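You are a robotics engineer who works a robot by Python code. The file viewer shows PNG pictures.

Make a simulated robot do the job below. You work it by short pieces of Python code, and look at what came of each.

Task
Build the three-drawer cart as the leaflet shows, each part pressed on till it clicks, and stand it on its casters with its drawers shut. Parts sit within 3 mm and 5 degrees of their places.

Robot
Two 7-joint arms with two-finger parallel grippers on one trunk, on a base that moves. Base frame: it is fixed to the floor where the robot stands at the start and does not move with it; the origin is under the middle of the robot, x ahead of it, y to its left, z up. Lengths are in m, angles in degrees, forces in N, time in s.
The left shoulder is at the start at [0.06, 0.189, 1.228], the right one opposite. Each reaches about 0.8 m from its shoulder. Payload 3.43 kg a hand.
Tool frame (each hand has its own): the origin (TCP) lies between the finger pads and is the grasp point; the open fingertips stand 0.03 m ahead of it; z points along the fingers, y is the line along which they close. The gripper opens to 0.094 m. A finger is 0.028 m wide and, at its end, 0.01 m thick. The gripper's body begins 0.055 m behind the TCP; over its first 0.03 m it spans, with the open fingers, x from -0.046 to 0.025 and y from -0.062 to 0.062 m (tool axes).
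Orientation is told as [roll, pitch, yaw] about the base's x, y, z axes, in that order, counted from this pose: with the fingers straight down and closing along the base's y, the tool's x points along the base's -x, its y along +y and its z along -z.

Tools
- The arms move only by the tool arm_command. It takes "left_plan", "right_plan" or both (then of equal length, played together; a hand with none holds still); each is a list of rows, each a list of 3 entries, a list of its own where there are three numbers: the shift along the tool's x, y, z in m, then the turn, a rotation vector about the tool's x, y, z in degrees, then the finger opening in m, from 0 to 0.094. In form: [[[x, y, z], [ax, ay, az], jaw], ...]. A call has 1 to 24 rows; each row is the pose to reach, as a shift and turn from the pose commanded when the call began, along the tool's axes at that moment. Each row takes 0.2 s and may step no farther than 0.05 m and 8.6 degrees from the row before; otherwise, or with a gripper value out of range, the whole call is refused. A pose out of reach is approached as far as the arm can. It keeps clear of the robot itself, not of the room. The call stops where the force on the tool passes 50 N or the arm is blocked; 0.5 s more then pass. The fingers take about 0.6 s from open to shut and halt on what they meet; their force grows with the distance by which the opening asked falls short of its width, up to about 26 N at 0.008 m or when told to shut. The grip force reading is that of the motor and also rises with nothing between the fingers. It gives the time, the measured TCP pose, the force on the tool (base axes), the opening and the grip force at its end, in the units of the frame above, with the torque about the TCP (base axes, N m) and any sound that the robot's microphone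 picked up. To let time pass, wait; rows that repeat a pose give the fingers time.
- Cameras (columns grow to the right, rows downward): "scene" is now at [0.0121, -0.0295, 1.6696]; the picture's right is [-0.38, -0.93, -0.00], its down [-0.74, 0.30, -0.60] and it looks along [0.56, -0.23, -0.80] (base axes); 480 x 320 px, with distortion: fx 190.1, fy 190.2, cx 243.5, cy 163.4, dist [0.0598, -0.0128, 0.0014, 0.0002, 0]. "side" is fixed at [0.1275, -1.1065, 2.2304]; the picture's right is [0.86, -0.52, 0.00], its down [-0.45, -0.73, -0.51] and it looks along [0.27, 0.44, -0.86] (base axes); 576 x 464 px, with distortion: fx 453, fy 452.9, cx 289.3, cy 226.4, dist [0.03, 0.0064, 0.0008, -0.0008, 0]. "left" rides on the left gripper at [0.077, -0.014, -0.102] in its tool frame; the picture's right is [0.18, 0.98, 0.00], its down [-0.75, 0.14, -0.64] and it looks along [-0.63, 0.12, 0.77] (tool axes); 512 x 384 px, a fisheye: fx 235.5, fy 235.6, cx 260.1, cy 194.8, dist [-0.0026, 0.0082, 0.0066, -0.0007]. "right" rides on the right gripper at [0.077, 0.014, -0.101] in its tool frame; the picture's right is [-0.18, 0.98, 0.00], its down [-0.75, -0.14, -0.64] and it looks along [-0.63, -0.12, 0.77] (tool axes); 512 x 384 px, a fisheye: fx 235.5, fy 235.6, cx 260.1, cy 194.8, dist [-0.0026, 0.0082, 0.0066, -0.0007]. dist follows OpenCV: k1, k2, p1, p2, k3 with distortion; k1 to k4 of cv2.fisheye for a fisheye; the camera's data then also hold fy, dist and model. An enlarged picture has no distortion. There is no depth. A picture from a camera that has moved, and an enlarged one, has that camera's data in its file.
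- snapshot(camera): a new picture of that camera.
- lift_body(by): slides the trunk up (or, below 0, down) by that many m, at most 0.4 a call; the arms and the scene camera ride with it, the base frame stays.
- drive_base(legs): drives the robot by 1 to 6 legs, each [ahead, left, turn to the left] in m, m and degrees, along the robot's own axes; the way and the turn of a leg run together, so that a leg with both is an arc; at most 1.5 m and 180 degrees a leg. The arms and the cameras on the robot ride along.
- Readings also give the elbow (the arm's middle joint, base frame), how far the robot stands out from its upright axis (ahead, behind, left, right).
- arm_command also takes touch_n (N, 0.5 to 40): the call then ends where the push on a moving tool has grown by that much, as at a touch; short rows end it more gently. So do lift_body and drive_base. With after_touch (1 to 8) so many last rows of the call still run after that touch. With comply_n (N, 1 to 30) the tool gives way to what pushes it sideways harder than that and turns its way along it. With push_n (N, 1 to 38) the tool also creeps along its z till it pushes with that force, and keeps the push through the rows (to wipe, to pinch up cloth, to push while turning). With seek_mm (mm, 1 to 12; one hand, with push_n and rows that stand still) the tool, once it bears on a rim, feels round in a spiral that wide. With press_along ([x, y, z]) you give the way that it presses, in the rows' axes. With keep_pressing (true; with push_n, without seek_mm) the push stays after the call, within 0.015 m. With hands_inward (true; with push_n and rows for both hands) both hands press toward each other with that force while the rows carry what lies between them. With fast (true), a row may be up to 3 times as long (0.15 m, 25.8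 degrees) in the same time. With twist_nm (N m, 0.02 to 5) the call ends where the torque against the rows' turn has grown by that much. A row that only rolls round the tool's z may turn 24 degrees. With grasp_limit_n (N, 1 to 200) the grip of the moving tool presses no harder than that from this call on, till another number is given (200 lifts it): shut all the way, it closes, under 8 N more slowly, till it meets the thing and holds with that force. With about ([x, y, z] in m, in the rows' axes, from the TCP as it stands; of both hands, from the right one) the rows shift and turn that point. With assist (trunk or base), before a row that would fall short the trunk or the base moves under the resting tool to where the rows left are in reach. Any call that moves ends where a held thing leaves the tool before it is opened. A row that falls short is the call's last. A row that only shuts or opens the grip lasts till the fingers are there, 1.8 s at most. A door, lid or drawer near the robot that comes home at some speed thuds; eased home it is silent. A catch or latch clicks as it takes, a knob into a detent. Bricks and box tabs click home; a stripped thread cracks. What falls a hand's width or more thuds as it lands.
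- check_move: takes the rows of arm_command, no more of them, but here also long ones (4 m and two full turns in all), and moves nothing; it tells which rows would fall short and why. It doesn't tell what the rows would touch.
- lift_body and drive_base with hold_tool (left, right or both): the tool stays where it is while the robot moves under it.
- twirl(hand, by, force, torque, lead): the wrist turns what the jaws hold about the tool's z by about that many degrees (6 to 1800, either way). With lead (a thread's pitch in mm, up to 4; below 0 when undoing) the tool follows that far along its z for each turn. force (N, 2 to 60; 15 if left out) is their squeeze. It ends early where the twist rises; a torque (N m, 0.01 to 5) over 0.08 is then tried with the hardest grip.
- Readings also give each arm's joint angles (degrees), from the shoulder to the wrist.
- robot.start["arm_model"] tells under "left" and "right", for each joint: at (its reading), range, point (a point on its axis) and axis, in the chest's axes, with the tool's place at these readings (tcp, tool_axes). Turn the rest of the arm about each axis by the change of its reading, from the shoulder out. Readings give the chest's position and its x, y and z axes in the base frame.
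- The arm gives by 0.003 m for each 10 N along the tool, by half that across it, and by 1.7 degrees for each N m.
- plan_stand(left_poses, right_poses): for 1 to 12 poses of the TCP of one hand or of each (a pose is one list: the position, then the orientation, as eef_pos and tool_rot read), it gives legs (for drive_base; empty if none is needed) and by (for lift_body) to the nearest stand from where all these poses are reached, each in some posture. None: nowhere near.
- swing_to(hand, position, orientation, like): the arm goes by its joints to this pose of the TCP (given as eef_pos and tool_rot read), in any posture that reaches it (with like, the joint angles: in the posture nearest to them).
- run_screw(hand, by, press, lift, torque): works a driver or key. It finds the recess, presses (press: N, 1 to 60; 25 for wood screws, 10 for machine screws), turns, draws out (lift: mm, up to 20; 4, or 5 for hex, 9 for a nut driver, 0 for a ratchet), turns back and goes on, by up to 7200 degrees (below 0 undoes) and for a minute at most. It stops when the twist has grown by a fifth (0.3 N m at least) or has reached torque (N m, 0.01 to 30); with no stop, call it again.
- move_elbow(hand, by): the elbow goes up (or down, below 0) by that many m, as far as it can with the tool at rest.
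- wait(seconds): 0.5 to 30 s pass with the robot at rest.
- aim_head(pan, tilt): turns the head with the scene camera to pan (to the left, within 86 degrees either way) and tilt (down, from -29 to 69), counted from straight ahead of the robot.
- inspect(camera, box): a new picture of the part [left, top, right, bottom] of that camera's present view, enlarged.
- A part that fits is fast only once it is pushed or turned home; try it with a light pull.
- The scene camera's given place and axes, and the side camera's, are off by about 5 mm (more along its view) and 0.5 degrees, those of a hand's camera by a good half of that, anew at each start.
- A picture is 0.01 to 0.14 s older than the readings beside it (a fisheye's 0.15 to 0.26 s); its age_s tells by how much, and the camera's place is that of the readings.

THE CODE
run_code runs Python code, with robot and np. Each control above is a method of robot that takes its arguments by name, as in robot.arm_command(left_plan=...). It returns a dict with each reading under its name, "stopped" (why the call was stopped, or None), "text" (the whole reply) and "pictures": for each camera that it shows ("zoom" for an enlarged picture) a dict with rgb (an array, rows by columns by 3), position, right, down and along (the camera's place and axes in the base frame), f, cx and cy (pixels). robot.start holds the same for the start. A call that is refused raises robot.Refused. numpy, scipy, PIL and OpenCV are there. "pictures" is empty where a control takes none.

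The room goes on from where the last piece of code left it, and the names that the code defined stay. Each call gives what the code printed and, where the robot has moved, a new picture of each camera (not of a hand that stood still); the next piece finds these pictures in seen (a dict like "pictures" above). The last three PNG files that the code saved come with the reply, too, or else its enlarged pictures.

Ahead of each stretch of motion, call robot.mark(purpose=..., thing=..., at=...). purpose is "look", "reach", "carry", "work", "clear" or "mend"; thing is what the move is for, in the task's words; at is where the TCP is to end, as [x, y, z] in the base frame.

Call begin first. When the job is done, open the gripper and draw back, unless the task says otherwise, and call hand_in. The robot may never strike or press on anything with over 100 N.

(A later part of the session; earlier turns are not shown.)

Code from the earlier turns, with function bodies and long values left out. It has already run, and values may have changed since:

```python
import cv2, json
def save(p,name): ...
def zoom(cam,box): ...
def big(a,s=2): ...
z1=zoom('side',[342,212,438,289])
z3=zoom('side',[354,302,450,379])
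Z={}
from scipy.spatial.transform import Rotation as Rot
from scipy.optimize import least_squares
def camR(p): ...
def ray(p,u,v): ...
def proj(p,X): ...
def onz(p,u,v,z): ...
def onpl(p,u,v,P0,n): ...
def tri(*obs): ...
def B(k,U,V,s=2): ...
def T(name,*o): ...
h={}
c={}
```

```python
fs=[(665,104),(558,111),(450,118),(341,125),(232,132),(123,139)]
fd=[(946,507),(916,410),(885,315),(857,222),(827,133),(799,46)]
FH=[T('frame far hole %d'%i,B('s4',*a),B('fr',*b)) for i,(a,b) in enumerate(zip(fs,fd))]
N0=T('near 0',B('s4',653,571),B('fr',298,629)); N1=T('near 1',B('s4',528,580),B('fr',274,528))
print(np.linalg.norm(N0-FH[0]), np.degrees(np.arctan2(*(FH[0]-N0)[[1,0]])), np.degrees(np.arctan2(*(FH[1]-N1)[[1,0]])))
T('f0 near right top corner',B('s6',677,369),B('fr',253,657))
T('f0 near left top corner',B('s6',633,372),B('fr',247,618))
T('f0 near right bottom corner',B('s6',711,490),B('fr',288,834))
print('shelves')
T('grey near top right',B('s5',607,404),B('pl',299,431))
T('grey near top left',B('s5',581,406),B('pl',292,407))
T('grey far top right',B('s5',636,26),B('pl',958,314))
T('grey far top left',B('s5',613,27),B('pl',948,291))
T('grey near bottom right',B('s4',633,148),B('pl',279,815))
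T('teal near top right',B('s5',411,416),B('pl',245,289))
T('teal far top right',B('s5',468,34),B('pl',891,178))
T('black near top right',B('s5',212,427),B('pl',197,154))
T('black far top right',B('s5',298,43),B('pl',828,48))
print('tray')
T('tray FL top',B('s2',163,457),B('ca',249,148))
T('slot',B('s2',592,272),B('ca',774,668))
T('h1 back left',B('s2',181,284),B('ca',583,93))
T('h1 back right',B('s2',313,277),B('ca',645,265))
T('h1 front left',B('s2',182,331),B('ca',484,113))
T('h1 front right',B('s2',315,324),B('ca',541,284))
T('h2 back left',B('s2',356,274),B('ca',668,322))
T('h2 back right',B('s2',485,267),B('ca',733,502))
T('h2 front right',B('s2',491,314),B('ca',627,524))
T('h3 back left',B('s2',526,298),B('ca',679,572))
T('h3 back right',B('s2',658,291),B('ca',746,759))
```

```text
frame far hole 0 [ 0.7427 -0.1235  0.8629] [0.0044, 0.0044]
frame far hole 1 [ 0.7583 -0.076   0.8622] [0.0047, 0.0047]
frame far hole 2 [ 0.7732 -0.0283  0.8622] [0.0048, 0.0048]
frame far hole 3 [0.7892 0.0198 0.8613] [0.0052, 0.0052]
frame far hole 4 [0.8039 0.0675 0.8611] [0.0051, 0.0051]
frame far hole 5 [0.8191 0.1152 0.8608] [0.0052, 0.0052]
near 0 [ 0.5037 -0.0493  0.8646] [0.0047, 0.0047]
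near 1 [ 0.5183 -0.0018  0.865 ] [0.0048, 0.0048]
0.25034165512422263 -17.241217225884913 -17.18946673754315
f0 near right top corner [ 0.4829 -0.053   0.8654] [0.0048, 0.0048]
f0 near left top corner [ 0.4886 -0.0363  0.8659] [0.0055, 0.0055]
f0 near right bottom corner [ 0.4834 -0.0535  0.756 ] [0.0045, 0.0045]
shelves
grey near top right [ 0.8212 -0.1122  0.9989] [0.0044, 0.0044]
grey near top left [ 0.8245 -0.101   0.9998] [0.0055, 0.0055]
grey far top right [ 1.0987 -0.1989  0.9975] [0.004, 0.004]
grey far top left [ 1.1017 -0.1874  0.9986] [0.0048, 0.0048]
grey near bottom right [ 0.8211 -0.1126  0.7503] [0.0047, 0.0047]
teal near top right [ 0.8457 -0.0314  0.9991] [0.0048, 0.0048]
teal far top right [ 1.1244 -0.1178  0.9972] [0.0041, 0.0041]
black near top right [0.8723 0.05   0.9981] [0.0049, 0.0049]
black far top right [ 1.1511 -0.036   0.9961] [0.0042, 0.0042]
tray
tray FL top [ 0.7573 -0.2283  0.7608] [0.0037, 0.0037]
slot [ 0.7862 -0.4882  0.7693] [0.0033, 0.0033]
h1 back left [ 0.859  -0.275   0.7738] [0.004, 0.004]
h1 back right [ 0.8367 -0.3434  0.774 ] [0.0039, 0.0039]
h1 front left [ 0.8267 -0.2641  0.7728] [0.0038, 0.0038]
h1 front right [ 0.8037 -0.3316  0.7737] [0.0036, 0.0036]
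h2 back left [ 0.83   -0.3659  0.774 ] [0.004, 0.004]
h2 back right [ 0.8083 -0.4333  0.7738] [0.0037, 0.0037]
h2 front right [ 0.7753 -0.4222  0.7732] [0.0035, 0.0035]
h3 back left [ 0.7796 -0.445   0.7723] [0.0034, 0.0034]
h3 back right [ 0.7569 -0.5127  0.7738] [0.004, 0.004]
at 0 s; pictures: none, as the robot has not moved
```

```python
Z['r2']=zoom('right',[215,105,355,240]); print(Z['r2']['rgb'].shape,{a:b for a,b in Z['r2'].items() if a!='rgb'}); save(big(Z['r2']['rgb']),'a.png')
Z['l1']=zoom('left',[170,125,310,235]); print(Z['l1']['rgb'].shape,{a:b for a,b in Z['l1'].items() if a!='rgb'}); save(big(Z['l1']['rgb']),'b.png')
Z['l2']=zoom('left',[60,75,170,200]); print(Z['l2']['rgb'].shape,{a:b for a,b in Z['l2'].items() if a!='rgb'}); save(big(Z['l2']['rgb']),'c.png')
```

```text
(512, 512, 3) {'position': array([ 0.2318, -0.2616,  1.1782]), 'right': array([0.1834, 0.983 , 0.0002]), 'down': array([ 0.7547, -0.1408,  0.6408]), 'along': array([ 0.63  , -0.1174, -0.7677]), 'f': 782.7, 'cx': 159.6, 'cy': 341.9, 'age_s': 0.162}
(512, 512, 3) {'position': array([0.2617, 0.0704, 1.2035]), 'right': array([-0.1841,  0.9829, -0.0018]), 'down': array([0.7532, 0.1423, 0.6422]), 'along': array([ 0.6314,  0.1169, -0.7666]), 'f': 802.6, 'cx': 333.6, 'cy': 312.1, 'age_s': 0.189}
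(512, 512, 3) {'position': array([0.2617, 0.0704, 1.2035]), 'right': array([-0.1841,  0.9829, -0.0018]), 'down': array([0.7532, 0.1423, 0.6422]), 'along': array([ 0.6314,  0.1169, -0.7666]), 'f': 584.0, 'cx': 747.1, 'cy': 470.8, 'age_s': 0.189}
at 0 s; pictures: a.png, b.png, c.png
```

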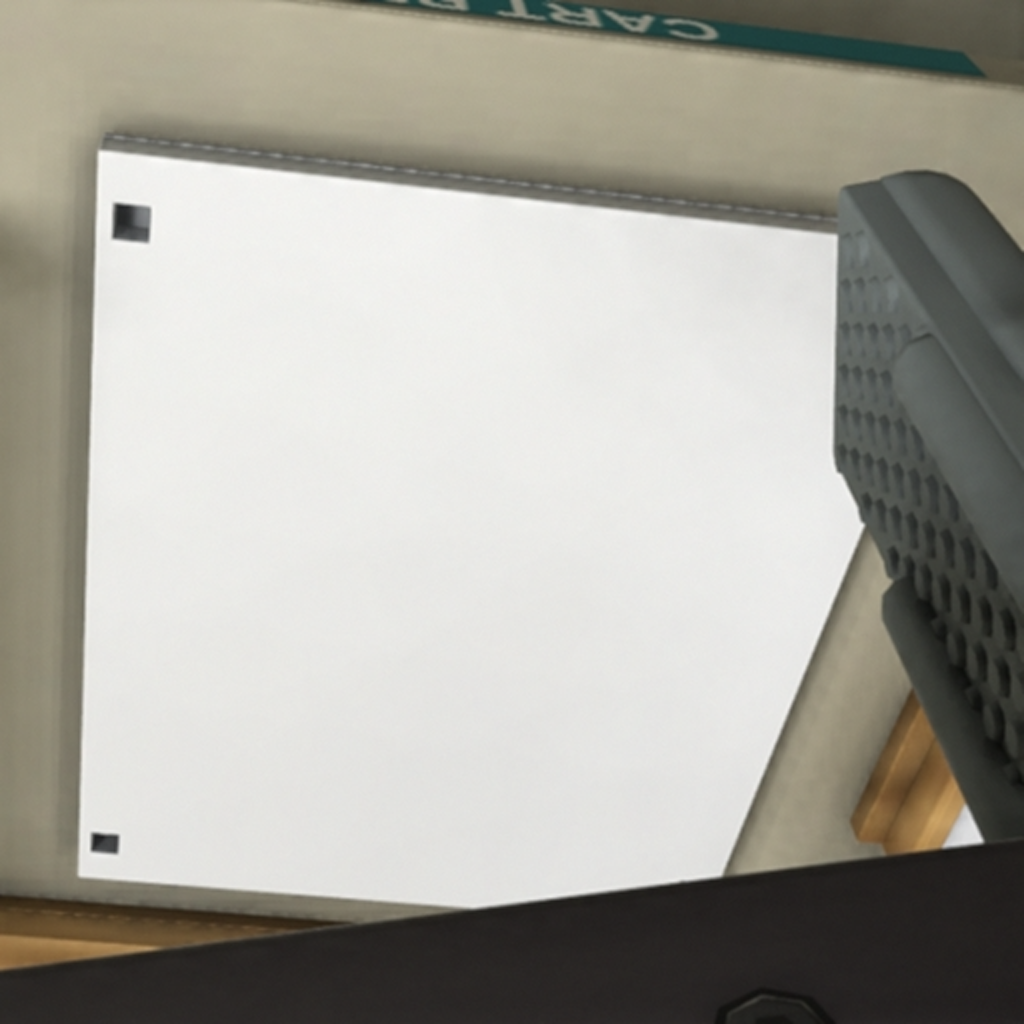

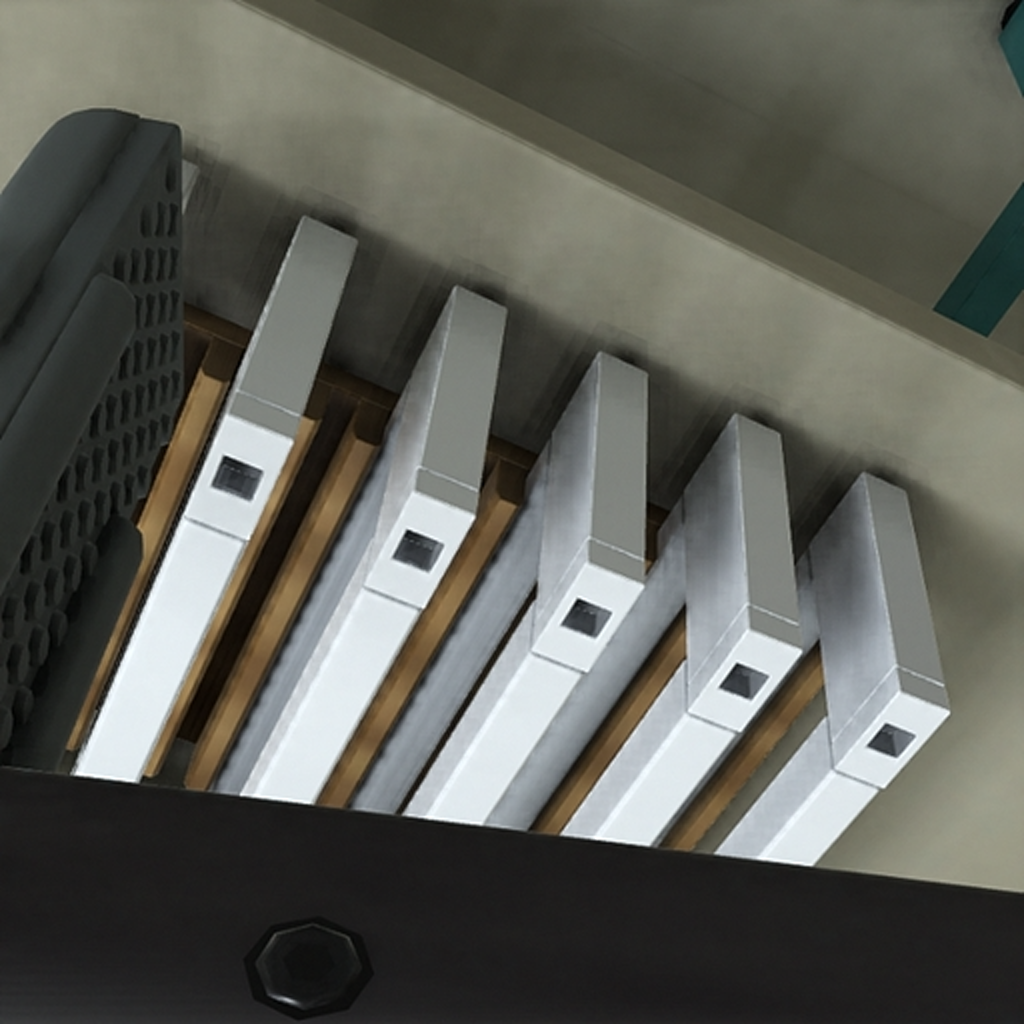

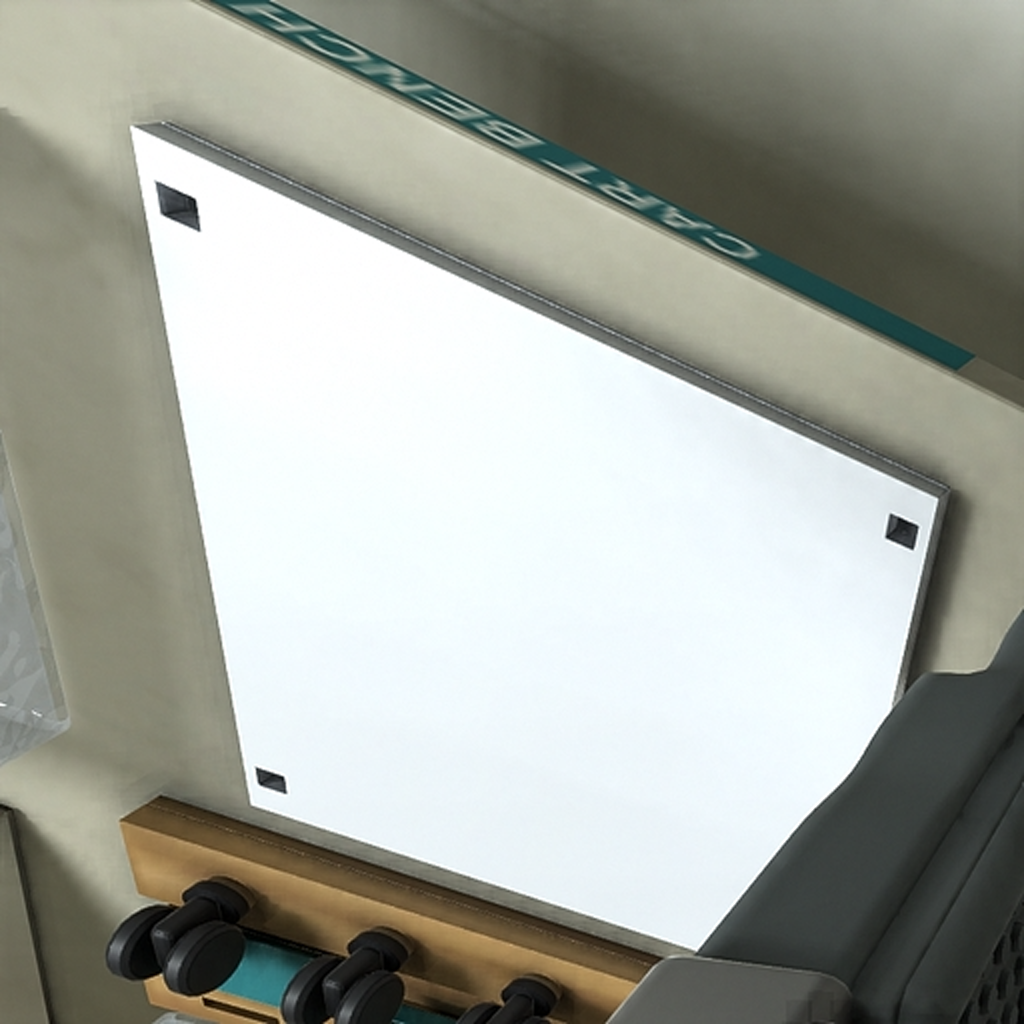

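```python
CAM={'fr':'side','pl':'side','ca':'side','d1':'side','top':'side','s1':'scene','s2':'scene','s3':'scene','s4':'scene','s5':'scene','s6':'scene','r2':'right','l1':'left','l2':'left'}
OBS=[]  # (point, zoomkey, U, V)
def ob(k,**kw):
    for n,(U,V) in kw.items(): OBS.append((n,k,U,V))
ob('s3',hFL=(170,564),hBL=(152,122),hBR=(599,93),hFR=(681,527),cFL=(149,608),cBL=(131,93),cBR=(612,62),cFR=(710,566))
ob('top',hFL=(133,243),hBL=(868,98),hBR=(1047,675),hFR=(265,841),cFL=(69,230),cBL=(918,64),cBR=(1117,689),cFR=(210,881))
ob('r2',hFR=(131.5,222.5),hBR=(104.5,843),cFR=(98,150),cBR=(78,876))
ob('l2',hFR=(178,206),hBR=(271,780.5),hFL=(902,531),cFR=(131,126),cBR=(251,805),cFL=(940,499))
for i,(a,b) in enumerate(zip(fs,fd)): ob('s4',**{'fb%d'%i:a}); ob('fr',**{'fb%d'%i:b})
ob('s4',fn0=(653,571),fn1=(528,580))
ob('fr',fn0=(298,629),fn1=(274,528),fn2=(253,431),fn3=(231,335),fn4=(209,242),fn5=(190,152))
ob('l1',fn1=(237,478.5),fn2=(418,550.5),fn3=(587,618),fn4=(744,681),fn5=(889,741))
ob('s5',gN=(607,404),gF=(636,26),tN=(411,416),tF=(468,34),kN=(212,427),kF=(298,43))
ob('pl',gN=(299,431),gF=(958,314),tN=(245,289),tF=(891,178),kN=(197,154),kF=(828,48))
COR={c:np.zeros(6) for c in ('side','scene','left','right')}
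def corr(p,cam,cor=None):
    d=(COR if cor is None else cor)[cam]; R=camR(p); q=dict(p)
    q['position']=np.array(p['position'])+R@d[:3]
    R2=R@Rot.from_rotvec(d[3:]).as_matrix(); q['right'],q['down'],q['along']=R2.T
    return q
def C(k): return corr(Z[k],CAM[k])
def B(k,U,V,s=2): return (C(k),(U-(s-1)/2)/s,(V-(s-1)/2)/s)
LEVEL=[['hFL','hBL','hBR','hFR','cFL','cBL','cBR','cFR'],['fb%d'%i for i in range(6)]+['fn%d'%i for i in range(6)],['gN','gF','tN','tF','kN','kF']]
KNOWN={}   # point -> (xyz, sigma)
def BA(verbose=True):
    global COR,PT
    names=sorted({o[0] for o in OBS}); cams=list(COR)
    X0=[]
    for n in names:
        os_=[B(k,U,V) for m,k,U,V in OBS if m==n]
        X0.append(KNOWN[n][0] if n in KNOWN else tri(*os_)[0])
    idx={n:i for i,n in enumerate(names)}
    keys=sorted({o[1] for o in OBS})
    byk={k:[(idx[m],U,V) for m,kk,U,V in OBS if kk==k] for k in keys}
    sig={'side':[.004,.004,.008]+[.007]*3,'scene':[.004,.004,.008]+[.007]*3,'left':[.0022,.0022,.004]+[.004]*3,'right':[.0022,.0022,.004]+[.004]*3}
    def f(x):
        cor={c:x[6*i:6*i+6] for i,c in enumerate(cams)}; X=x[24:].reshape(-1,3); r=[]
        for k in keys:
            a=np.array(byk[k]); uv=proj(corr(Z[k],CAM[k],cor),X[a[:,0].astype(int)])*2+.5
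            r.append(((uv-a[:,1:])/(1.0 if CAM[k] in('side','scene') else 1.5)).ravel())
        for c_ in cams: r.append(cor[c_]/sig[c_])
        for L in LEVEL:
            zz=X[[idx[n] for n in L if n in idx],2]; r.append((zz-zz.mean())/.0003)
        for n,(P,s) in KNOWN.items():
            if n in idx: r.append((X[idx[n]]-P)/s)
        return np.concatenate(r)
    s=least_squares(f,np.r_[np.concatenate([COR[c_] for c_ in cams]),np.ravel(X0)],x_scale=1e-3)
    COR={c_:s.x[6*i:6*i+6] for i,c_ in enumerate(cams)}; PT={n:s.x[24:].reshape(-1,3)[i] for n,i in idx.items()}
    cov=np.linalg.inv(s.jac.T@s.jac); sd=np.sqrt(np.diag(cov))
    if verbose:
        print('cost',2*s.cost,len(s.fun),'max',np.abs(s.fun).max())
        for c_ in cams: print(c_,COR[c_][:3]*1000,np.degrees(COR[c_][3:]))
        print('sd hFL',sd[24+3*idx['hFL']:27+3*idx['hFL']])
BA()
TH=np.radians(-17.3); Rb=Rot.from_euler('z',TH).as_matrix()
def uv(X): return Rb.T@np.array(X)
def W(*a): return Rb@np.array(a[0] if len(a)==1 else a,float)
for n in PT: print(n,PT[n],uv(PT[n]))
```

```text
cost 21.11978738131049 176 max 1.2057224198651966
side [-2.7753 -0.3412 -3.8848] [-0.1001 -0.0782 -0.2923]
scene [-3.1539 -0.3854 -8.8878] [-0.0603 -0.1259  0.0132]
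left [-2.0106  0.306  -0.0571] [0.0187 0.2308 0.0531]
right [ 0.5589 -0.733   2.8291] [0.108  0.0456 0.0414]
sd hFL [0.0026 0.0018 0.0036]
cBL [ 0.7338 -0.1976  0.7507] [0.7594 0.0296 0.7507]
cBR [ 0.6593 -0.4369  0.7508] [ 0.7594 -0.2211  0.7508]
cFL [ 0.4561 -0.1109  0.7506] [0.4685 0.0297 0.7506]
cFR [ 0.3817 -0.3504  0.7506] [ 0.4686 -0.221   0.7506]
fb0 [ 0.7405 -0.1182  0.8619] [0.7421 0.1073 0.8619]
fb1 [ 0.7556 -0.0707  0.8618] [0.7424 0.1572 0.8618]
fb2 [ 0.7703 -0.0227  0.8618] [0.7422 0.2074 0.8618]
fb3 [0.7858 0.0254 0.8617] [0.7427 0.2579 0.8617]
fb4 [0.8003 0.0733 0.8618] [0.7423 0.3079 0.8618]
fb5 [0.8151 0.121  0.8618] [0.7422 0.3579 0.8618]
fn0 [ 0.501  -0.044   0.8618] [0.4914 0.107  0.8618]
fn1 [0.5156 0.004  0.8619] [0.4911 0.1572 0.8619]
fn2 [0.5306 0.0517 0.8617] [0.4912 0.2072 0.8617]
fn3 [0.5454 0.0999 0.8617] [0.491  0.2575 0.8617]
fn4 [0.56   0.1478 0.8618] [0.4907 0.3076 0.8618]
fn5 [0.5753 0.1951 0.8619] [0.4912 0.3574 0.8619]
gF [ 1.0949 -0.1935  1.0003] [1.1029 0.1408 1.0003]
gN [ 0.8178 -0.1072  1.0003] [0.8127 0.1409 1.0003]
hBL [ 0.7118 -0.2012  0.7508] [0.7394 0.0196 0.7508]
hBR [ 0.643  -0.4215  0.7509] [ 0.7393 -0.2112  0.7509]
hFL [ 0.4721 -0.1266  0.7508] [0.4884 0.0195 0.7508]
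hFR [ 0.4032 -0.3468  0.7507] [ 0.4881 -0.2112  0.7507]
kF [ 1.1454 -0.0307  1.0002] [1.1027 0.3113 1.0002]
kN [0.8678 0.0553 1.0003] [0.8121 0.3109 1.0003]
tF [ 1.1199 -0.1122  1.0003] [1.1027 0.2259 1.0003]
tN [ 0.8421 -0.0259  1.0004] [0.8117 0.2257 1.0004]
at 0 s; pictures: none, as the robot has not moved
```

```python
import inspect as _i
src_ok=True
DIST=[('hFL','hBL',.25),('hFR','hBR',.25),('hFL','hFR',.23),('hBL','hBR',.23),('fn0','fb0',.25),('fn5','fb5',.25),('fn0','fn5',.25),('fb0','fb5',.25)]
def BA(verbose=True):
    global COR,PT
    names=sorted({o[0] for o in OBS}); cams=list(COR)
    X0=[]
    for n in names:
        os_=[B(k,U,V) for m,k,U,V in OBS if m==n]
        X0.append(KNOWN[n][0] if n in KNOWN else (PT[n] if n in PT else tri(*os_)[0]))
    idx={n:i for i,n in enumerate(names)}
    keys=sorted({o[1] for o in OBS})
    byk={k:[(idx[m],U,V) for m,kk,U,V in OBS if kk==k] for k in keys}
    sig={'side':[.004,.004,.008]+[.007]*3,'scene':[.004,.004,.008]+[.007]*3,'left':[.0022,.0022,.004]+[.004]*3,'right':[.0022,.0022,.004]+[.004]*3}
    def f(x):
        cor={c:x[6*i:6*i+6] for i,c in enumerate(cams)}; X=x[24:].reshape(-1,3); r=[]
        for k in keys:
            a=np.array(byk[k]); q=corr(Z[k],CAM[k],cor); P=X[a[:,0].astype(int)]; uv_=proj(q,P)*2+.5
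            s_=np.maximum(1.0,2*q['f']*.0003/np.linalg.norm(P-q['position'],axis=1))[:,None]
            r.append(((uv_-a[:,1:])/s_).ravel())
        for c_ in cams: r.append(cor[c_]/sig[c_])
        for L in LEVEL:
            zz=X[[idx[n] for n in L if n in idx],2]; r.append((zz-zz.mean())/.0003)
        for a,b,d in DIST: r.append([(np.linalg.norm(X[idx[a]]-X[idx[b]])-d)/.0003])
        for n,(P,s) in KNOWN.items():
            if n in idx: r.append((X[idx[n]]-P)/s)
        return np.concatenate(r)
    s=least_squares(f,np.r_[np.concatenate([COR[c_] for c_ in cams]),np.ravel(X0)],x_scale=1e-3)
    COR={c_:s.x[6*i:6*i+6] for i,c_ in enumerate(cams)}; PT={n:s.x[24:].reshape(-1,3)[i] for n,i in idx.items()}
    cov=np.linalg.inv(s.jac.T@s.jac); sd=np.sqrt(np.diag(cov))
    if verbose:
        print('cost',2*s.cost,len(s.fun),'max',np.abs(s.fun).max())
        for c_ in cams: print(c_,COR[c_][:3]*1000,np.degrees(COR[c_][3:]))
        print('sd hFL',sd[24+3*idx['hFL']:27+3*idx['hFL']])
BA()
for n in ['hFL','hBL','hBR','hFR','fn0','fb0','fn5','fb5','gN','tN','kN']: print(n,uv(PT[n]))
def TU(name,*o):
    X,e=tri(*o); print(name,uv(X),e); return uv(X)
TU('f0 near right top corner',B('s6',677,369),B('fr',253,657))
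TU('f0 near left top corner',B('s6',633,372),B('fr',247,618))
TU('f0 near right bottom corner',B('s6',711,490),B('fr',288,834))
TU('panel bottom FR',B('s3',709,578),B('top',213,899))
def PL(k,U,V,axis,val):
    n=Rb[:,axis]; return uv(onpl(*B(k,U,V),n*val,n))
v0=uv(PT['fn0'])[1]-.01
for nm,U,V in [('post top',350,636),('bar low edge',359,681),('low bar top',378,783),('post bottom',375,819),('far post',906,529),('far bar low',905,575)]: print(nm,PL('fr',U,V,1,v0))
S0=corr(robot.start['pictures']['side'],'side')
for nm,U,V in [('table near left',202,95),('near right',270,447),('far right',505,387)]: print(nm,uv(onz(S0,U,V,.74)))
Z['base']=zoom('side',[90,180,290,460]); save(big(Z['base']['rgb']),'a.png')
Z['d3']=zoom('side',[342,146,438,236]); save(big(Z['d3']['rgb']),'b.png');CAM['d3']='side'
Z['gr']=zoom('side',[140,140,236,220]); save(big(Z['gr']['rgb']),'c.png');CAM['gr']='side'
```

```text
cost 24.592515670056088 184 max 1.272528129648208
side [-3.5785 -0.3507  0.6665] [-0.0627 -0.1071 -0.2838]
scene [-2.9769 -0.6004 -7.6609] [-0.0829 -0.1404  0.0157]
left [-2.5531  0.477  -0.9465] [0.0235 0.2614 0.0607]
right [ 0.9003 -0.7921  2.6124] [0.0928 0.0691 0.0462]
sd hFL [0.002  0.0017 0.0023]
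hFL [0.4874 0.0194 0.7528]
hBL [0.7375 0.0195 0.7528]
hBR [ 0.7373 -0.2105  0.7529]
hFR [ 0.4872 -0.2106  0.7527]
fn0 [0.4903 0.1065 0.8635]
fb0 [0.7403 0.1068 0.8635]
fn5 [0.4903 0.3564 0.8635]
fb5 [0.7403 0.3568 0.8634]
gN [0.8106 0.1403 1.0014]
tN [0.8097 0.2249 1.0015]
kN [0.81   0.3098 1.0015]
f0 near right top corner [0.4718 0.0969 0.8638] [0.0002, 0.0002]
f0 near left top corner [0.4722 0.1147 0.8644] [0.0009, 0.0009]
f0 near right bottom corner [0.4726 0.0971 0.7531] [0.0, 0.0]
panel bottom FR [ 0.4675 -0.2208  0.7409] [0.0005, 0.0005]
post top [0.5087 0.0965 0.8663]
bar low edge [0.5094 0.0965 0.8392]
low bar top [0.5105 0.0965 0.7753]
post bottom [0.5071 0.0965 0.7529]
far post [0.7219 0.0965 0.8679]
far bar low [0.7216 0.0965 0.841 ]
table near left [0.4325 0.6224 0.74  ]
near right [ 0.4242 -0.8784  0.74  ]
far right [ 1.177 -0.884  0.74 ]
at 0 s; pictures: a.png, b.png, c.png
```

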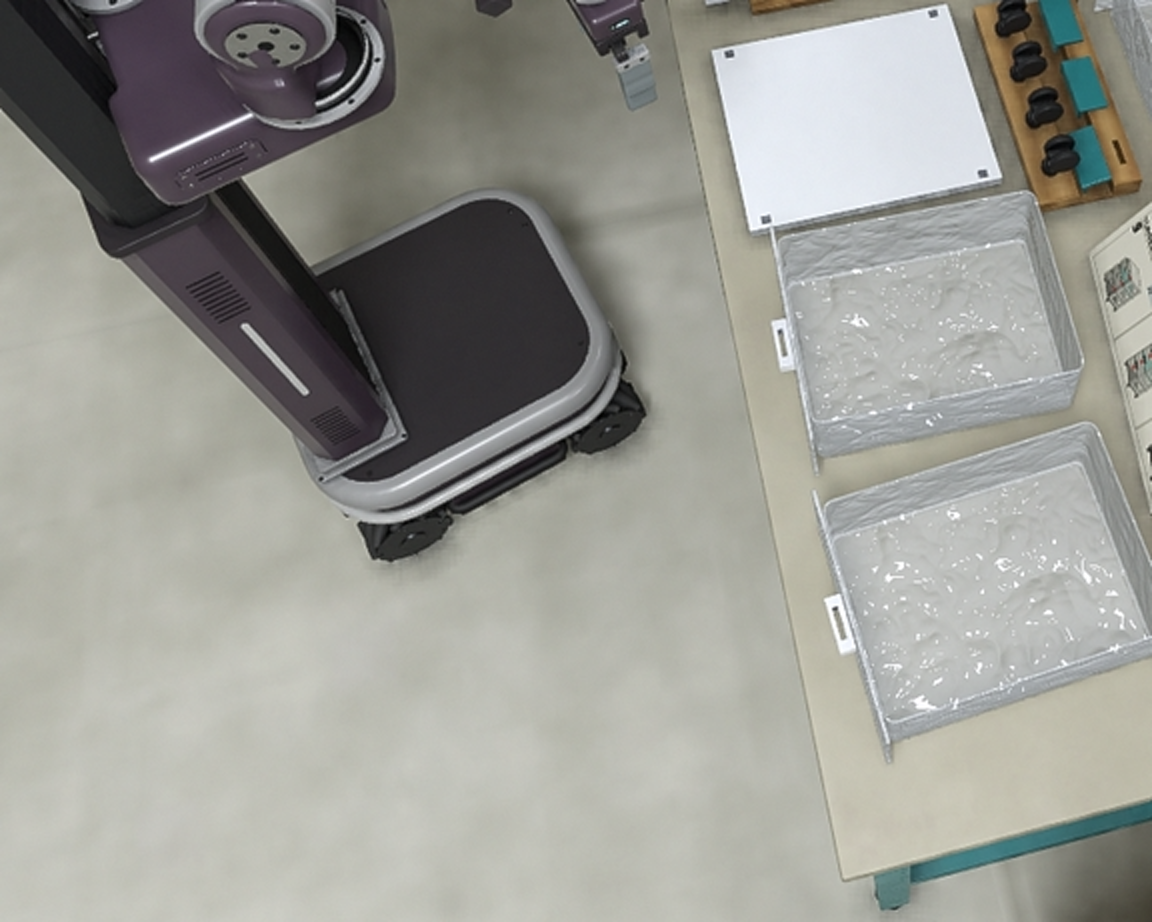

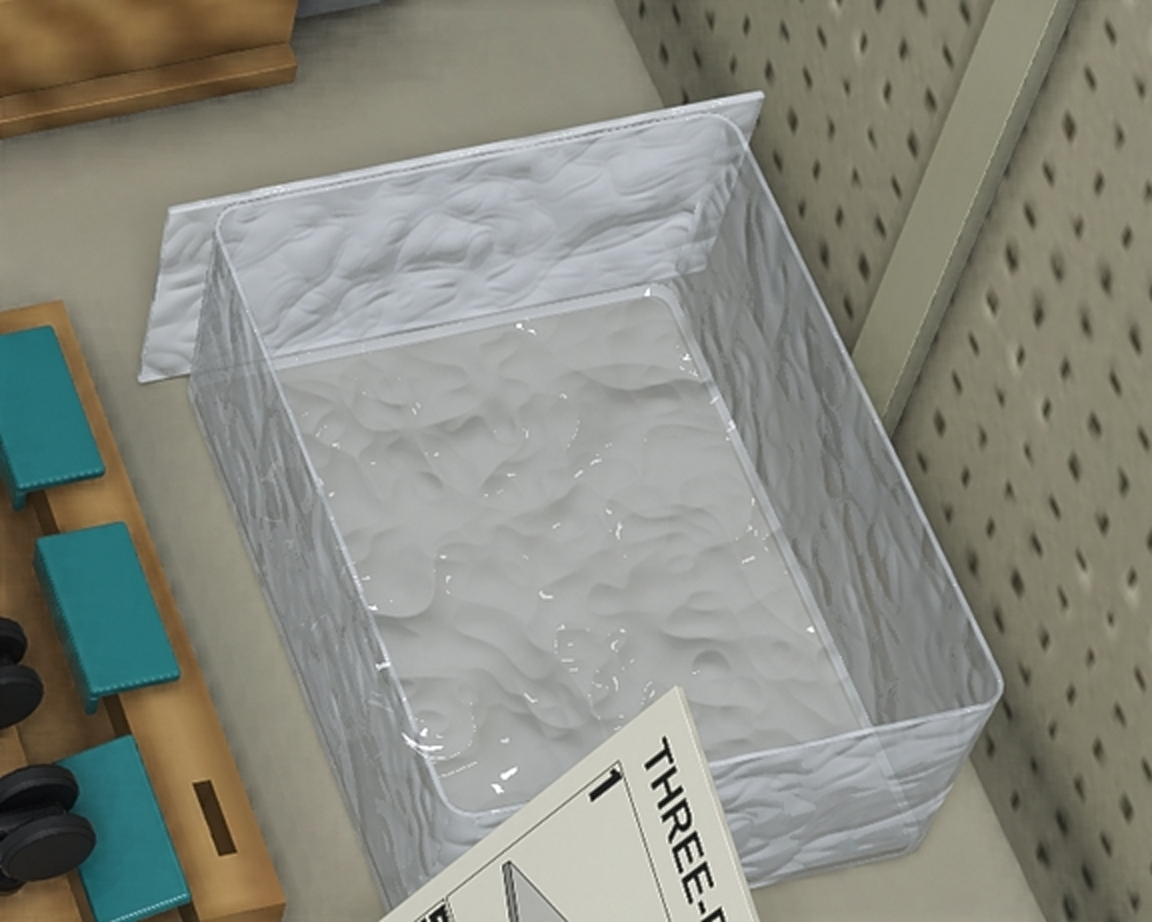

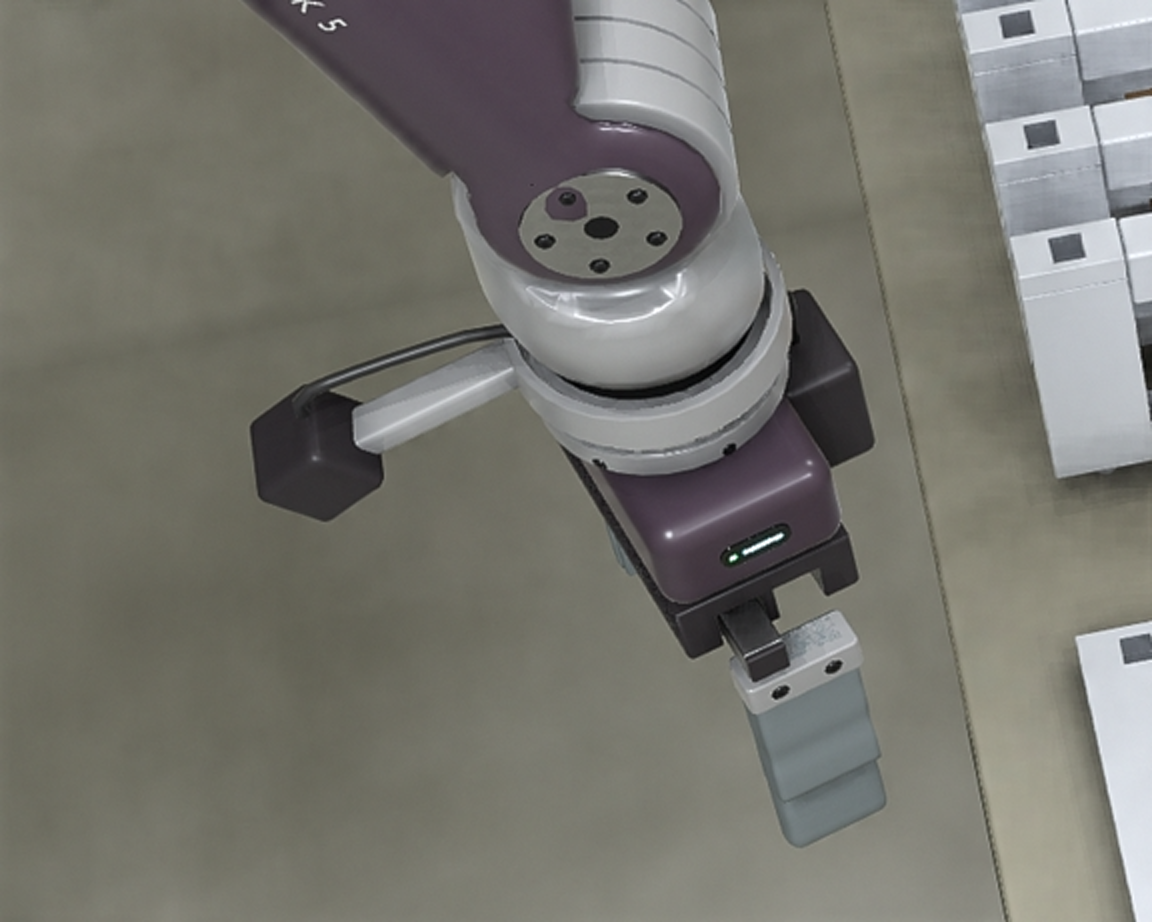

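```python
R0=np.diag([-1.,1,-1])
def rpy2R(a): return Rot.from_euler('xyz',a,degrees=True).as_matrix()@R0
def R2rpy(R): return Rot.from_matrix(R@R0).as_euler('xyz',degrees=True)
def Rx(a): return Rot.from_euler('x',a,degrees=True).as_matrix()
def Ry(a): return Rot.from_euler('y',a,degrees=True).as_matrix()
def Rz(a): return Rot.from_euler('z',a,degrees=True).as_matrix()
AM=robot.start['arm_model']
def fk(h,q):
    m=AM[h]; R=np.eye(3); t=np.zeros(3); pts=[]
    for i in range(7):
        p=np.array(m['point'][i]); pts.append(R@p+t)
        Ri=Rot.from_rotvec(np.array(m['axis'][i])/np.linalg.norm(m['axis'][i])*np.radians(q[i]-m['at'][i])).as_matrix()
        t=R@(p-Ri@p)+t; R=R@Ri
    return R@np.array(m['tcp'])+t, R@np.array(m['tool_axes']).T, np.array(pts)
def ik(h,P,R,chest,q0,yaw=0):
    # P,R,chest in bench axes; yaw = robot heading in bench axes
    Rc=Rz(yaw); Pl=Rc.T@(np.array(P)-chest); Rl=Rc.T@R; rg=np.array(AM[h]['range'])
    def f(q):
        p,r,_=fk(h,q); return np.r_[(p-Pl)*1000,np.degrees(Rot.from_matrix(r@Rl.T).as_rotvec())*2,(q-q0)*.004]
    s=least_squares(f,np.clip(q0,rg[:,0]+2.1,rg[:,1]-2.1),bounds=(rg[:,0]+2,rg[:,1]-2))
    return s.x,np.linalg.norm(s.fun[:6])
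DN=R0.copy()
SH1=Ry(-60)@DN; SH2=Rx(-90)@SH1
print(SH1,SH2)
CU,CV=.6124,-.0955
def test(h,chest,poses,q=None):
    q=np.array(AM[h]['at']) if q is None else q
    for nm,P,R in poses:
        q,e=ik(h,P,R,np.array(chest),q); pts=fk(h,q)[2]+chest
        print('%-10s'%nm,q.round(0),round(e,1),'elbow',pts[3].round(2),'wrist',pts[5].round(2))
    return q
ch=[.12,-.07,1.227]
test('left',ch,[('f2',[.615,.2065,.86],DN),('f5',[.615,.357,.86],DN),('R1',[CU,-.21,.86],DN),('L1',[CU,.02,.86],DN),('R3',[CU,-.21,1.15],DN),('L3',[CU,.02,1.15],DN),
 ('teal',[.825,.231,.876],SH1),('black',[.825,.316,.876],SH1),('blackup',[.825,.316,.97],SH1),('mid',[.65,.15,1.08],Rx(-45)@SH1),('sh1',[.483,CV,.87],SH2),('sh2',[.483,CV,.992],SH2),('sh3',[.483,CV,1.15],SH2)])
```

```text
[[-0.5    0.     0.866]
 [ 0.     1.     0.   ]
 [-0.866  0.    -0.5  ]] [[-0.5    0.     0.866]
 [-0.866  0.    -0.5  ]
 [-0.    -1.    -0.   ]]
f2         [ 11.  63.  16.  77.  -0.  24. -11.] 0.0 elbow [0.48 0.18 1.3 ] wrist [0.62 0.21 1.07]
f5         [ 29.  72.   9.  64.  -0.  35. -29.] 0.0 elbow [0.45 0.27 1.27] wrist [0.62 0.36 1.07]
R1         [-37.  85.   1.  46.   0.  48.  37.] 0.0 elbow [ 0.43 -0.07  1.22] wrist [ 0.61 -0.21  1.07]
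L1         [-13.  63.  16.  78.  -0.  24.  13.] 0.0 elbow [0.47 0.05 1.3 ] wrist [0.61 0.02 1.07]
R3         [-37.  49. -12.  79.   0.  53.  37.] 22.2 elbow [ 0.37 -0.03  1.44] wrist [ 0.58 -0.18  1.35]
L3         [-13.  38. -12. 100.  -0.  53.  13.] 3.8 elbow [0.37 0.08 1.48] wrist [0.61 0.02 1.35]
teal       [ 13.  91.  -4.  64. -22. -32.  12.] 0.0 elbow [0.49 0.19 1.2 ] wrist [0.65 0.23 0.98]
black      [ 23.  98.  -9.  53. -45. -28.  30.] 0.0 elbow [0.47 0.24 1.17] wrist [0.65 0.32 0.98]
blackup    [ 23.  80.  -8.  71. -45. -28.  29.] 0.0 elbow [0.47 0.24 1.27] wrist [0.65 0.32 1.07]
mid        [ 19.  44.   4. 126. -43. -66.  53.] 0.0 elbow [0.42 0.2  1.42] wrist [0.47 0.22 1.15]
sh1        [ -42.   76.   57.   70.   13. -113.   95.] 0.0 elbow [ 0.36 -0.04  1.13] wrist [0.31 0.01 0.87]
sh2        [ -42.   44.   67.   93.   13. -113.   95.] 0.0 elbow [ 0.36 -0.04  1.25] wrist [0.31 0.01 0.99]
sh3        [ -42.   11.   53.  127.   12. -101.   92.] 0.0 elbow [ 0.32 -0.01  1.42] wrist [0.31 0.01 1.15]
at 0 s; pictures: none, as the robot has not moved
```

```python
SC0=corr(robot.start['pictures']['scene'],'scene')
for zz in (1.08,1.12):
    print([onz(SC0,U,V,zz).round(3) for U,V in [(160,287),(200,260),(240,243),(272,237)]])
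Z['ch']=zoom('side',[0,100,200,270]);CAM['ch']='side'
im=big(Z['ch']['rgb']); 
for P,col in [([.15,-.25,1.10],(255,0,0)),([.15,0,1.10],(255,0,0)),([.2,0,1.10],(0,255,0)),([.15,-.25,1.0],(0,0,255)),([-.1,-.25,1.10],(255,255,0)),([-.1,-.25,1.0],(0,255,255))]:
    U,V=proj(C('ch'),P)[0]*2; cv2.circle(im,(int(U),int(V)),5,col,2)
save(im,'a.png')
def pose(P,R): return list(W(P))+list(R2rpy(Rb@R))
L=[pose(*x) for x in [([.615,.357,.86],DN),([CU,-.21,.86],DN),([.825,.316,.876],SH1),([.483,CV,.87],SH2),([.483,CV,.992],SH2)]]
print(robot.plan_stand(left_poses=[[float(x) for x in l] for l in L])['text'])
```

```text
[array([0.135, 0.158, 1.08 ]), array([0.155, 0.049, 1.08 ]), array([ 0.154, -0.071,  1.08 ]), array([ 0.134, -0.167,  1.08 ])]
[array([0.126, 0.146, 1.12 ]), array([0.146, 0.044, 1.12 ]), array([ 0.144, -0.068,  1.12 ]), array([ 0.126, -0.157,  1.12 ])]
legs: [[0.15, -0.15, 0.0], [0.0, 0.0, -30.0]]
by: 0.0
at 0 s; pictures: scene, side, a.png
```

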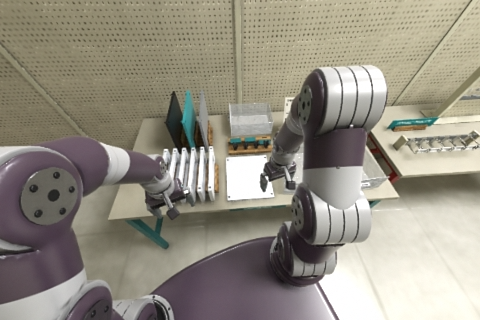

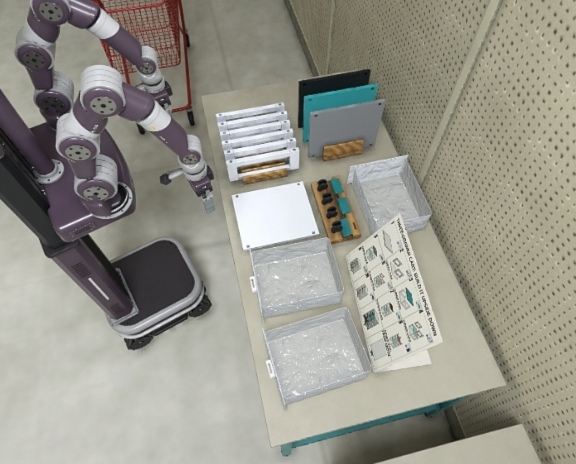

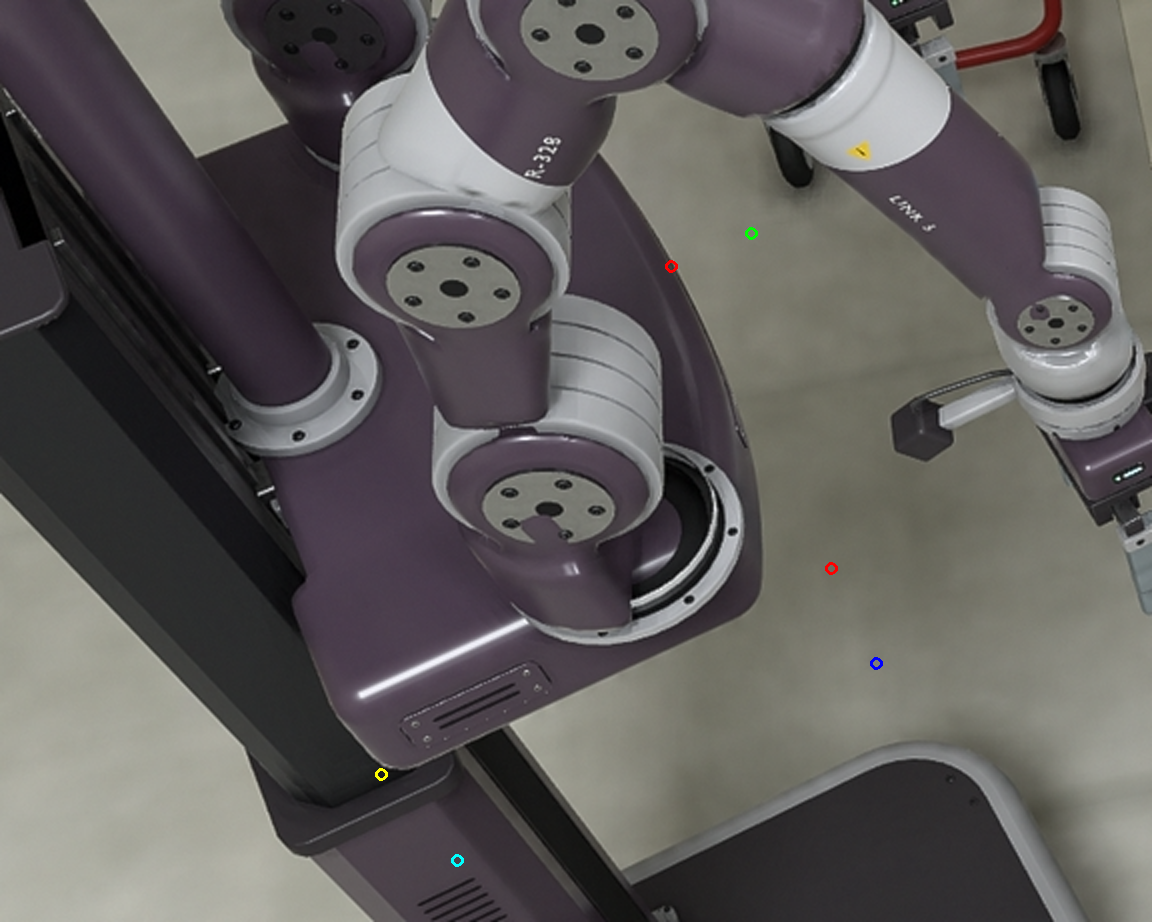

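```python
Z['cs']=zoom('scene',[225,128,279,164]);CAM['cs']='scene'; save(big(Z['cs']['rgb']),'a.png')
Z['lc']=zoom('left',[50,180,110,230]);CAM['lc']='left'; save(big(Z['lc']['rgb']),'b.png')
Z['d3s']=zoom('scene',[220,92,300,145]);CAM['d3s']='scene'; save(big(Z['d3s']['rgb']),'c.png')
Z['lf1']=z1;Z['lf3']=z3;CAM['lf1']=CAM['lf3']='side'
```

```text
at 0 s; pictures: a.png, b.png, c.png
```

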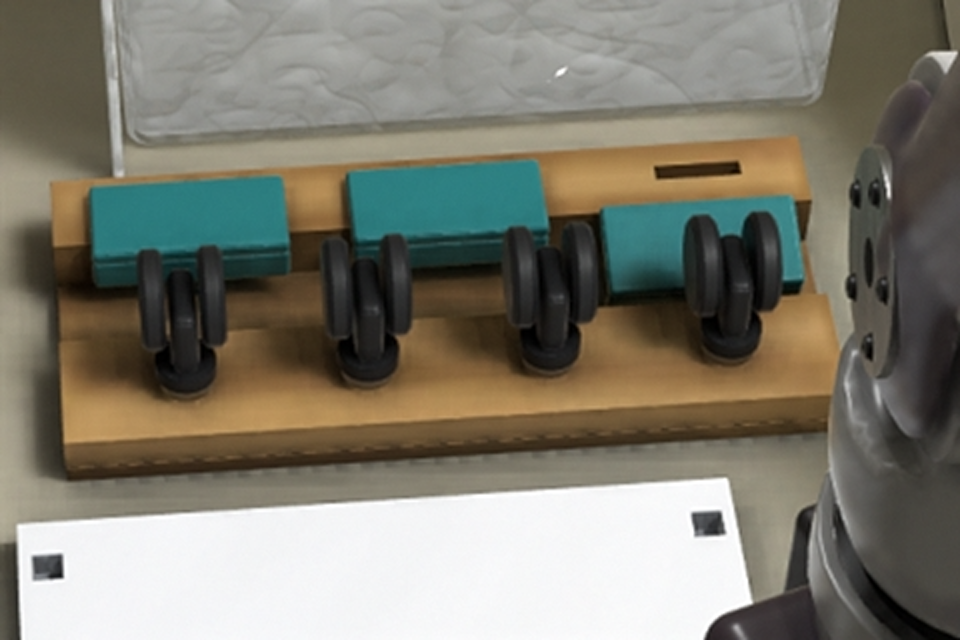

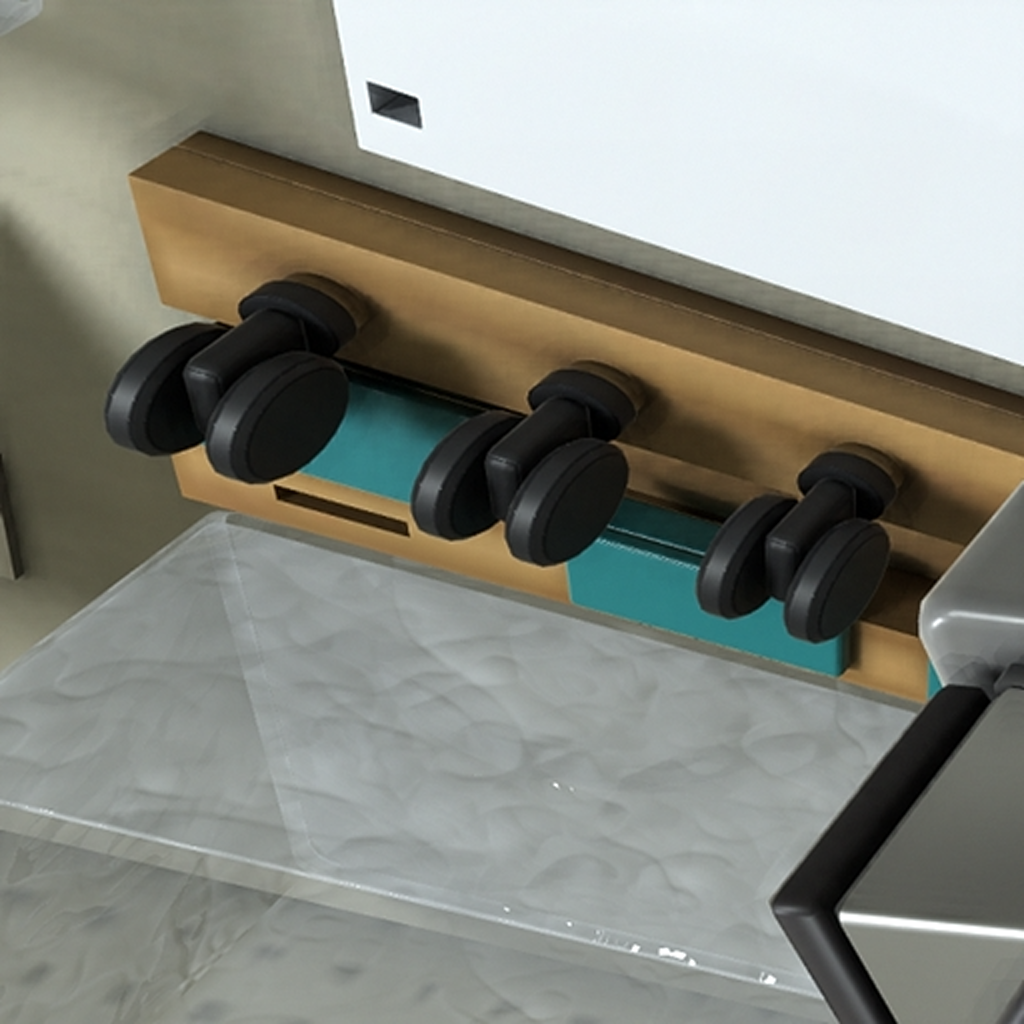

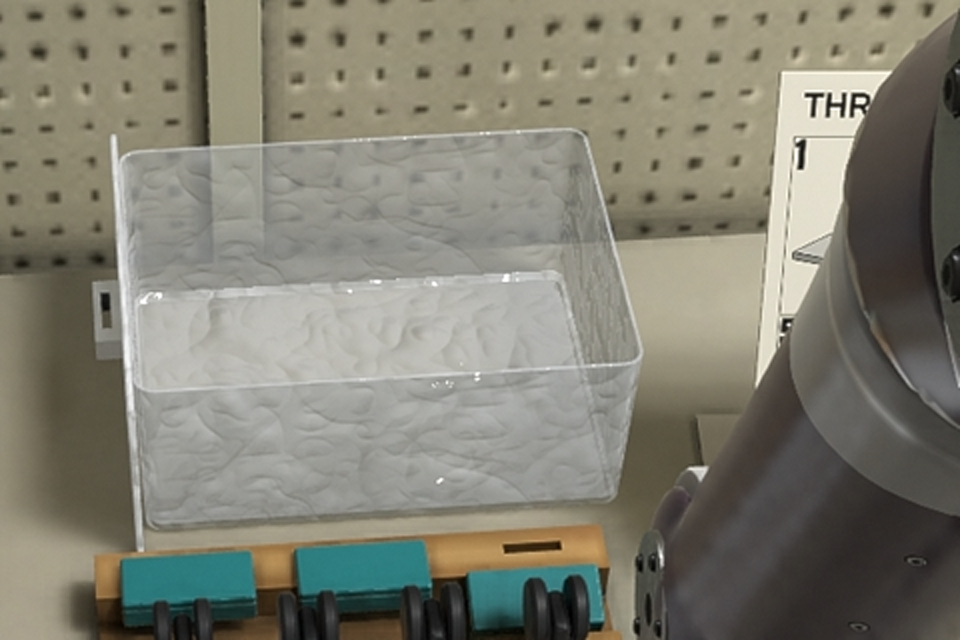

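```python
TU('leaflet TL',B('d3s',779,71),B('d3',679,687))
TU('d3 plate far top',B('d3s',114,135),B('d3',762,94))
TU('d3 plate near top',B('d3s',128,420),B('d3',169,210))
TU('d3 plate near bot',B('d3s',141,551),B('d3',139,381))
TU('d3 rear near rim',B('d3s',638,360),B('d3',451,808))
TU('d3 rear far rim',B('d3s',583,131),B('d3',999,697))
TU('d3 front near rim',B('d3s',136,386),B('d3',220,215))
TU('c3 hub top',B('cs',731,238),B('lc',203,380))
TU('c2 hub top',B('cs',549,252),B('lc',505,465))
TU('c1 hub top',B('cs',365,262),B('lc',783,545))
for i,(U,V) in enumerate([(185,370),(368,357),(550,346),(730,336)]): print('collar',i,uv(onz(*B('cs',U,V),.769)))
TU('tray FR top',B('cs',846,396),B('lc',129,176))
# wheel faces from the side view
for i,(U,V) in enumerate([(408,203),(464,363),(522,529),(583,704)]):
    vv=[-.0175,-.0775,-.1375,-.1975][i]-.014
    print(i,PL('ca',U,V,1,vv),PL('ca',U-49,V+8,1,vv),PL('ca',U+49,V-8,1,vv))
def lf(k,U,V): # coordinates in the turned pictures
    return (1151-V,U)
print('leaflet BL',uv(onz(*B('lf1',*lf('lf1',530,1108)),.743)),'BR',uv(onz(*B('lf3',*lf('lf3',850,917)),.743)))
for nm,U,V in [('d1 plate L',93,175),('d1 plate R',210,790),('rim rear L',855,80),('rim rear R',994,585)]: print(nm,uv(onz(*B('d1',U,V),.843)))
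```

```text
leaflet TL [ 0.9765 -0.3433  1.0039] [0.0003, 0.0003]
d3 plate far top [ 1.169  -0.0138  0.8496] [0.0003, 0.0003]
d3 plate near top [ 0.933  -0.011   0.8431] [0.0019, 0.0019]
d3 plate near bot [ 0.9329 -0.014   0.742 ] [0.0004, 0.0004]
d3 rear near rim [ 0.9482 -0.287   0.8491] [0.0002, 0.0002]
d3 rear far rim [ 1.1505 -0.2895  0.8491] [0.0007, 0.0007]
d3 front near rim [ 0.9516 -0.0179  0.847 ] [0.0008, 0.0008]
c3 hub top [ 0.825  -0.2323  0.7938] [0.0074, 0.0074]
c2 hub top [ 0.8281 -0.1681  0.7899] [0.0069, 0.0069]
c1 hub top [ 0.8326 -0.1033  0.7861] [0.007, 0.007]
collar 0 [ 0.8095 -0.0328  0.769 ]
collar 1 [ 0.8102 -0.098   0.769 ]
collar 2 [ 0.8099 -0.1631  0.769 ]
collar 3 [ 0.8093 -0.2277  0.769 ]
tray FR top [ 0.7834 -0.2657  0.7628] [0.0003, 0.0003]
0 [ 0.8279 -0.0315  0.7731] [ 0.8111 -0.0315  0.7741] [ 0.8448 -0.0315  0.7721]
1 [ 0.8304 -0.0915  0.7645] [ 0.8138 -0.0915  0.7656] [ 0.8471 -0.0915  0.7633]
2 [ 0.8332 -0.1515  0.7546] [ 0.8167 -0.1515  0.7559] [ 0.8498 -0.1515  0.7532]
3 [ 0.8369 -0.2115  0.7412] [ 0.8205 -0.2115  0.7427] [ 0.8534 -0.2115  0.7396]
leaflet BL [ 0.8267 -0.3303  0.743 ] BR [ 0.7899 -0.75    0.743 ]
d1 plate L [ 0.4888 -0.2687  0.843 ]
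d1 plate R [ 0.4822 -0.5057  0.843 ]
rim rear L [ 0.7668 -0.2955  0.843 ]
rim rear R [ 0.7579 -0.4969  0.843 ]
at 0 s; pictures: none, as the robot has not moved
```

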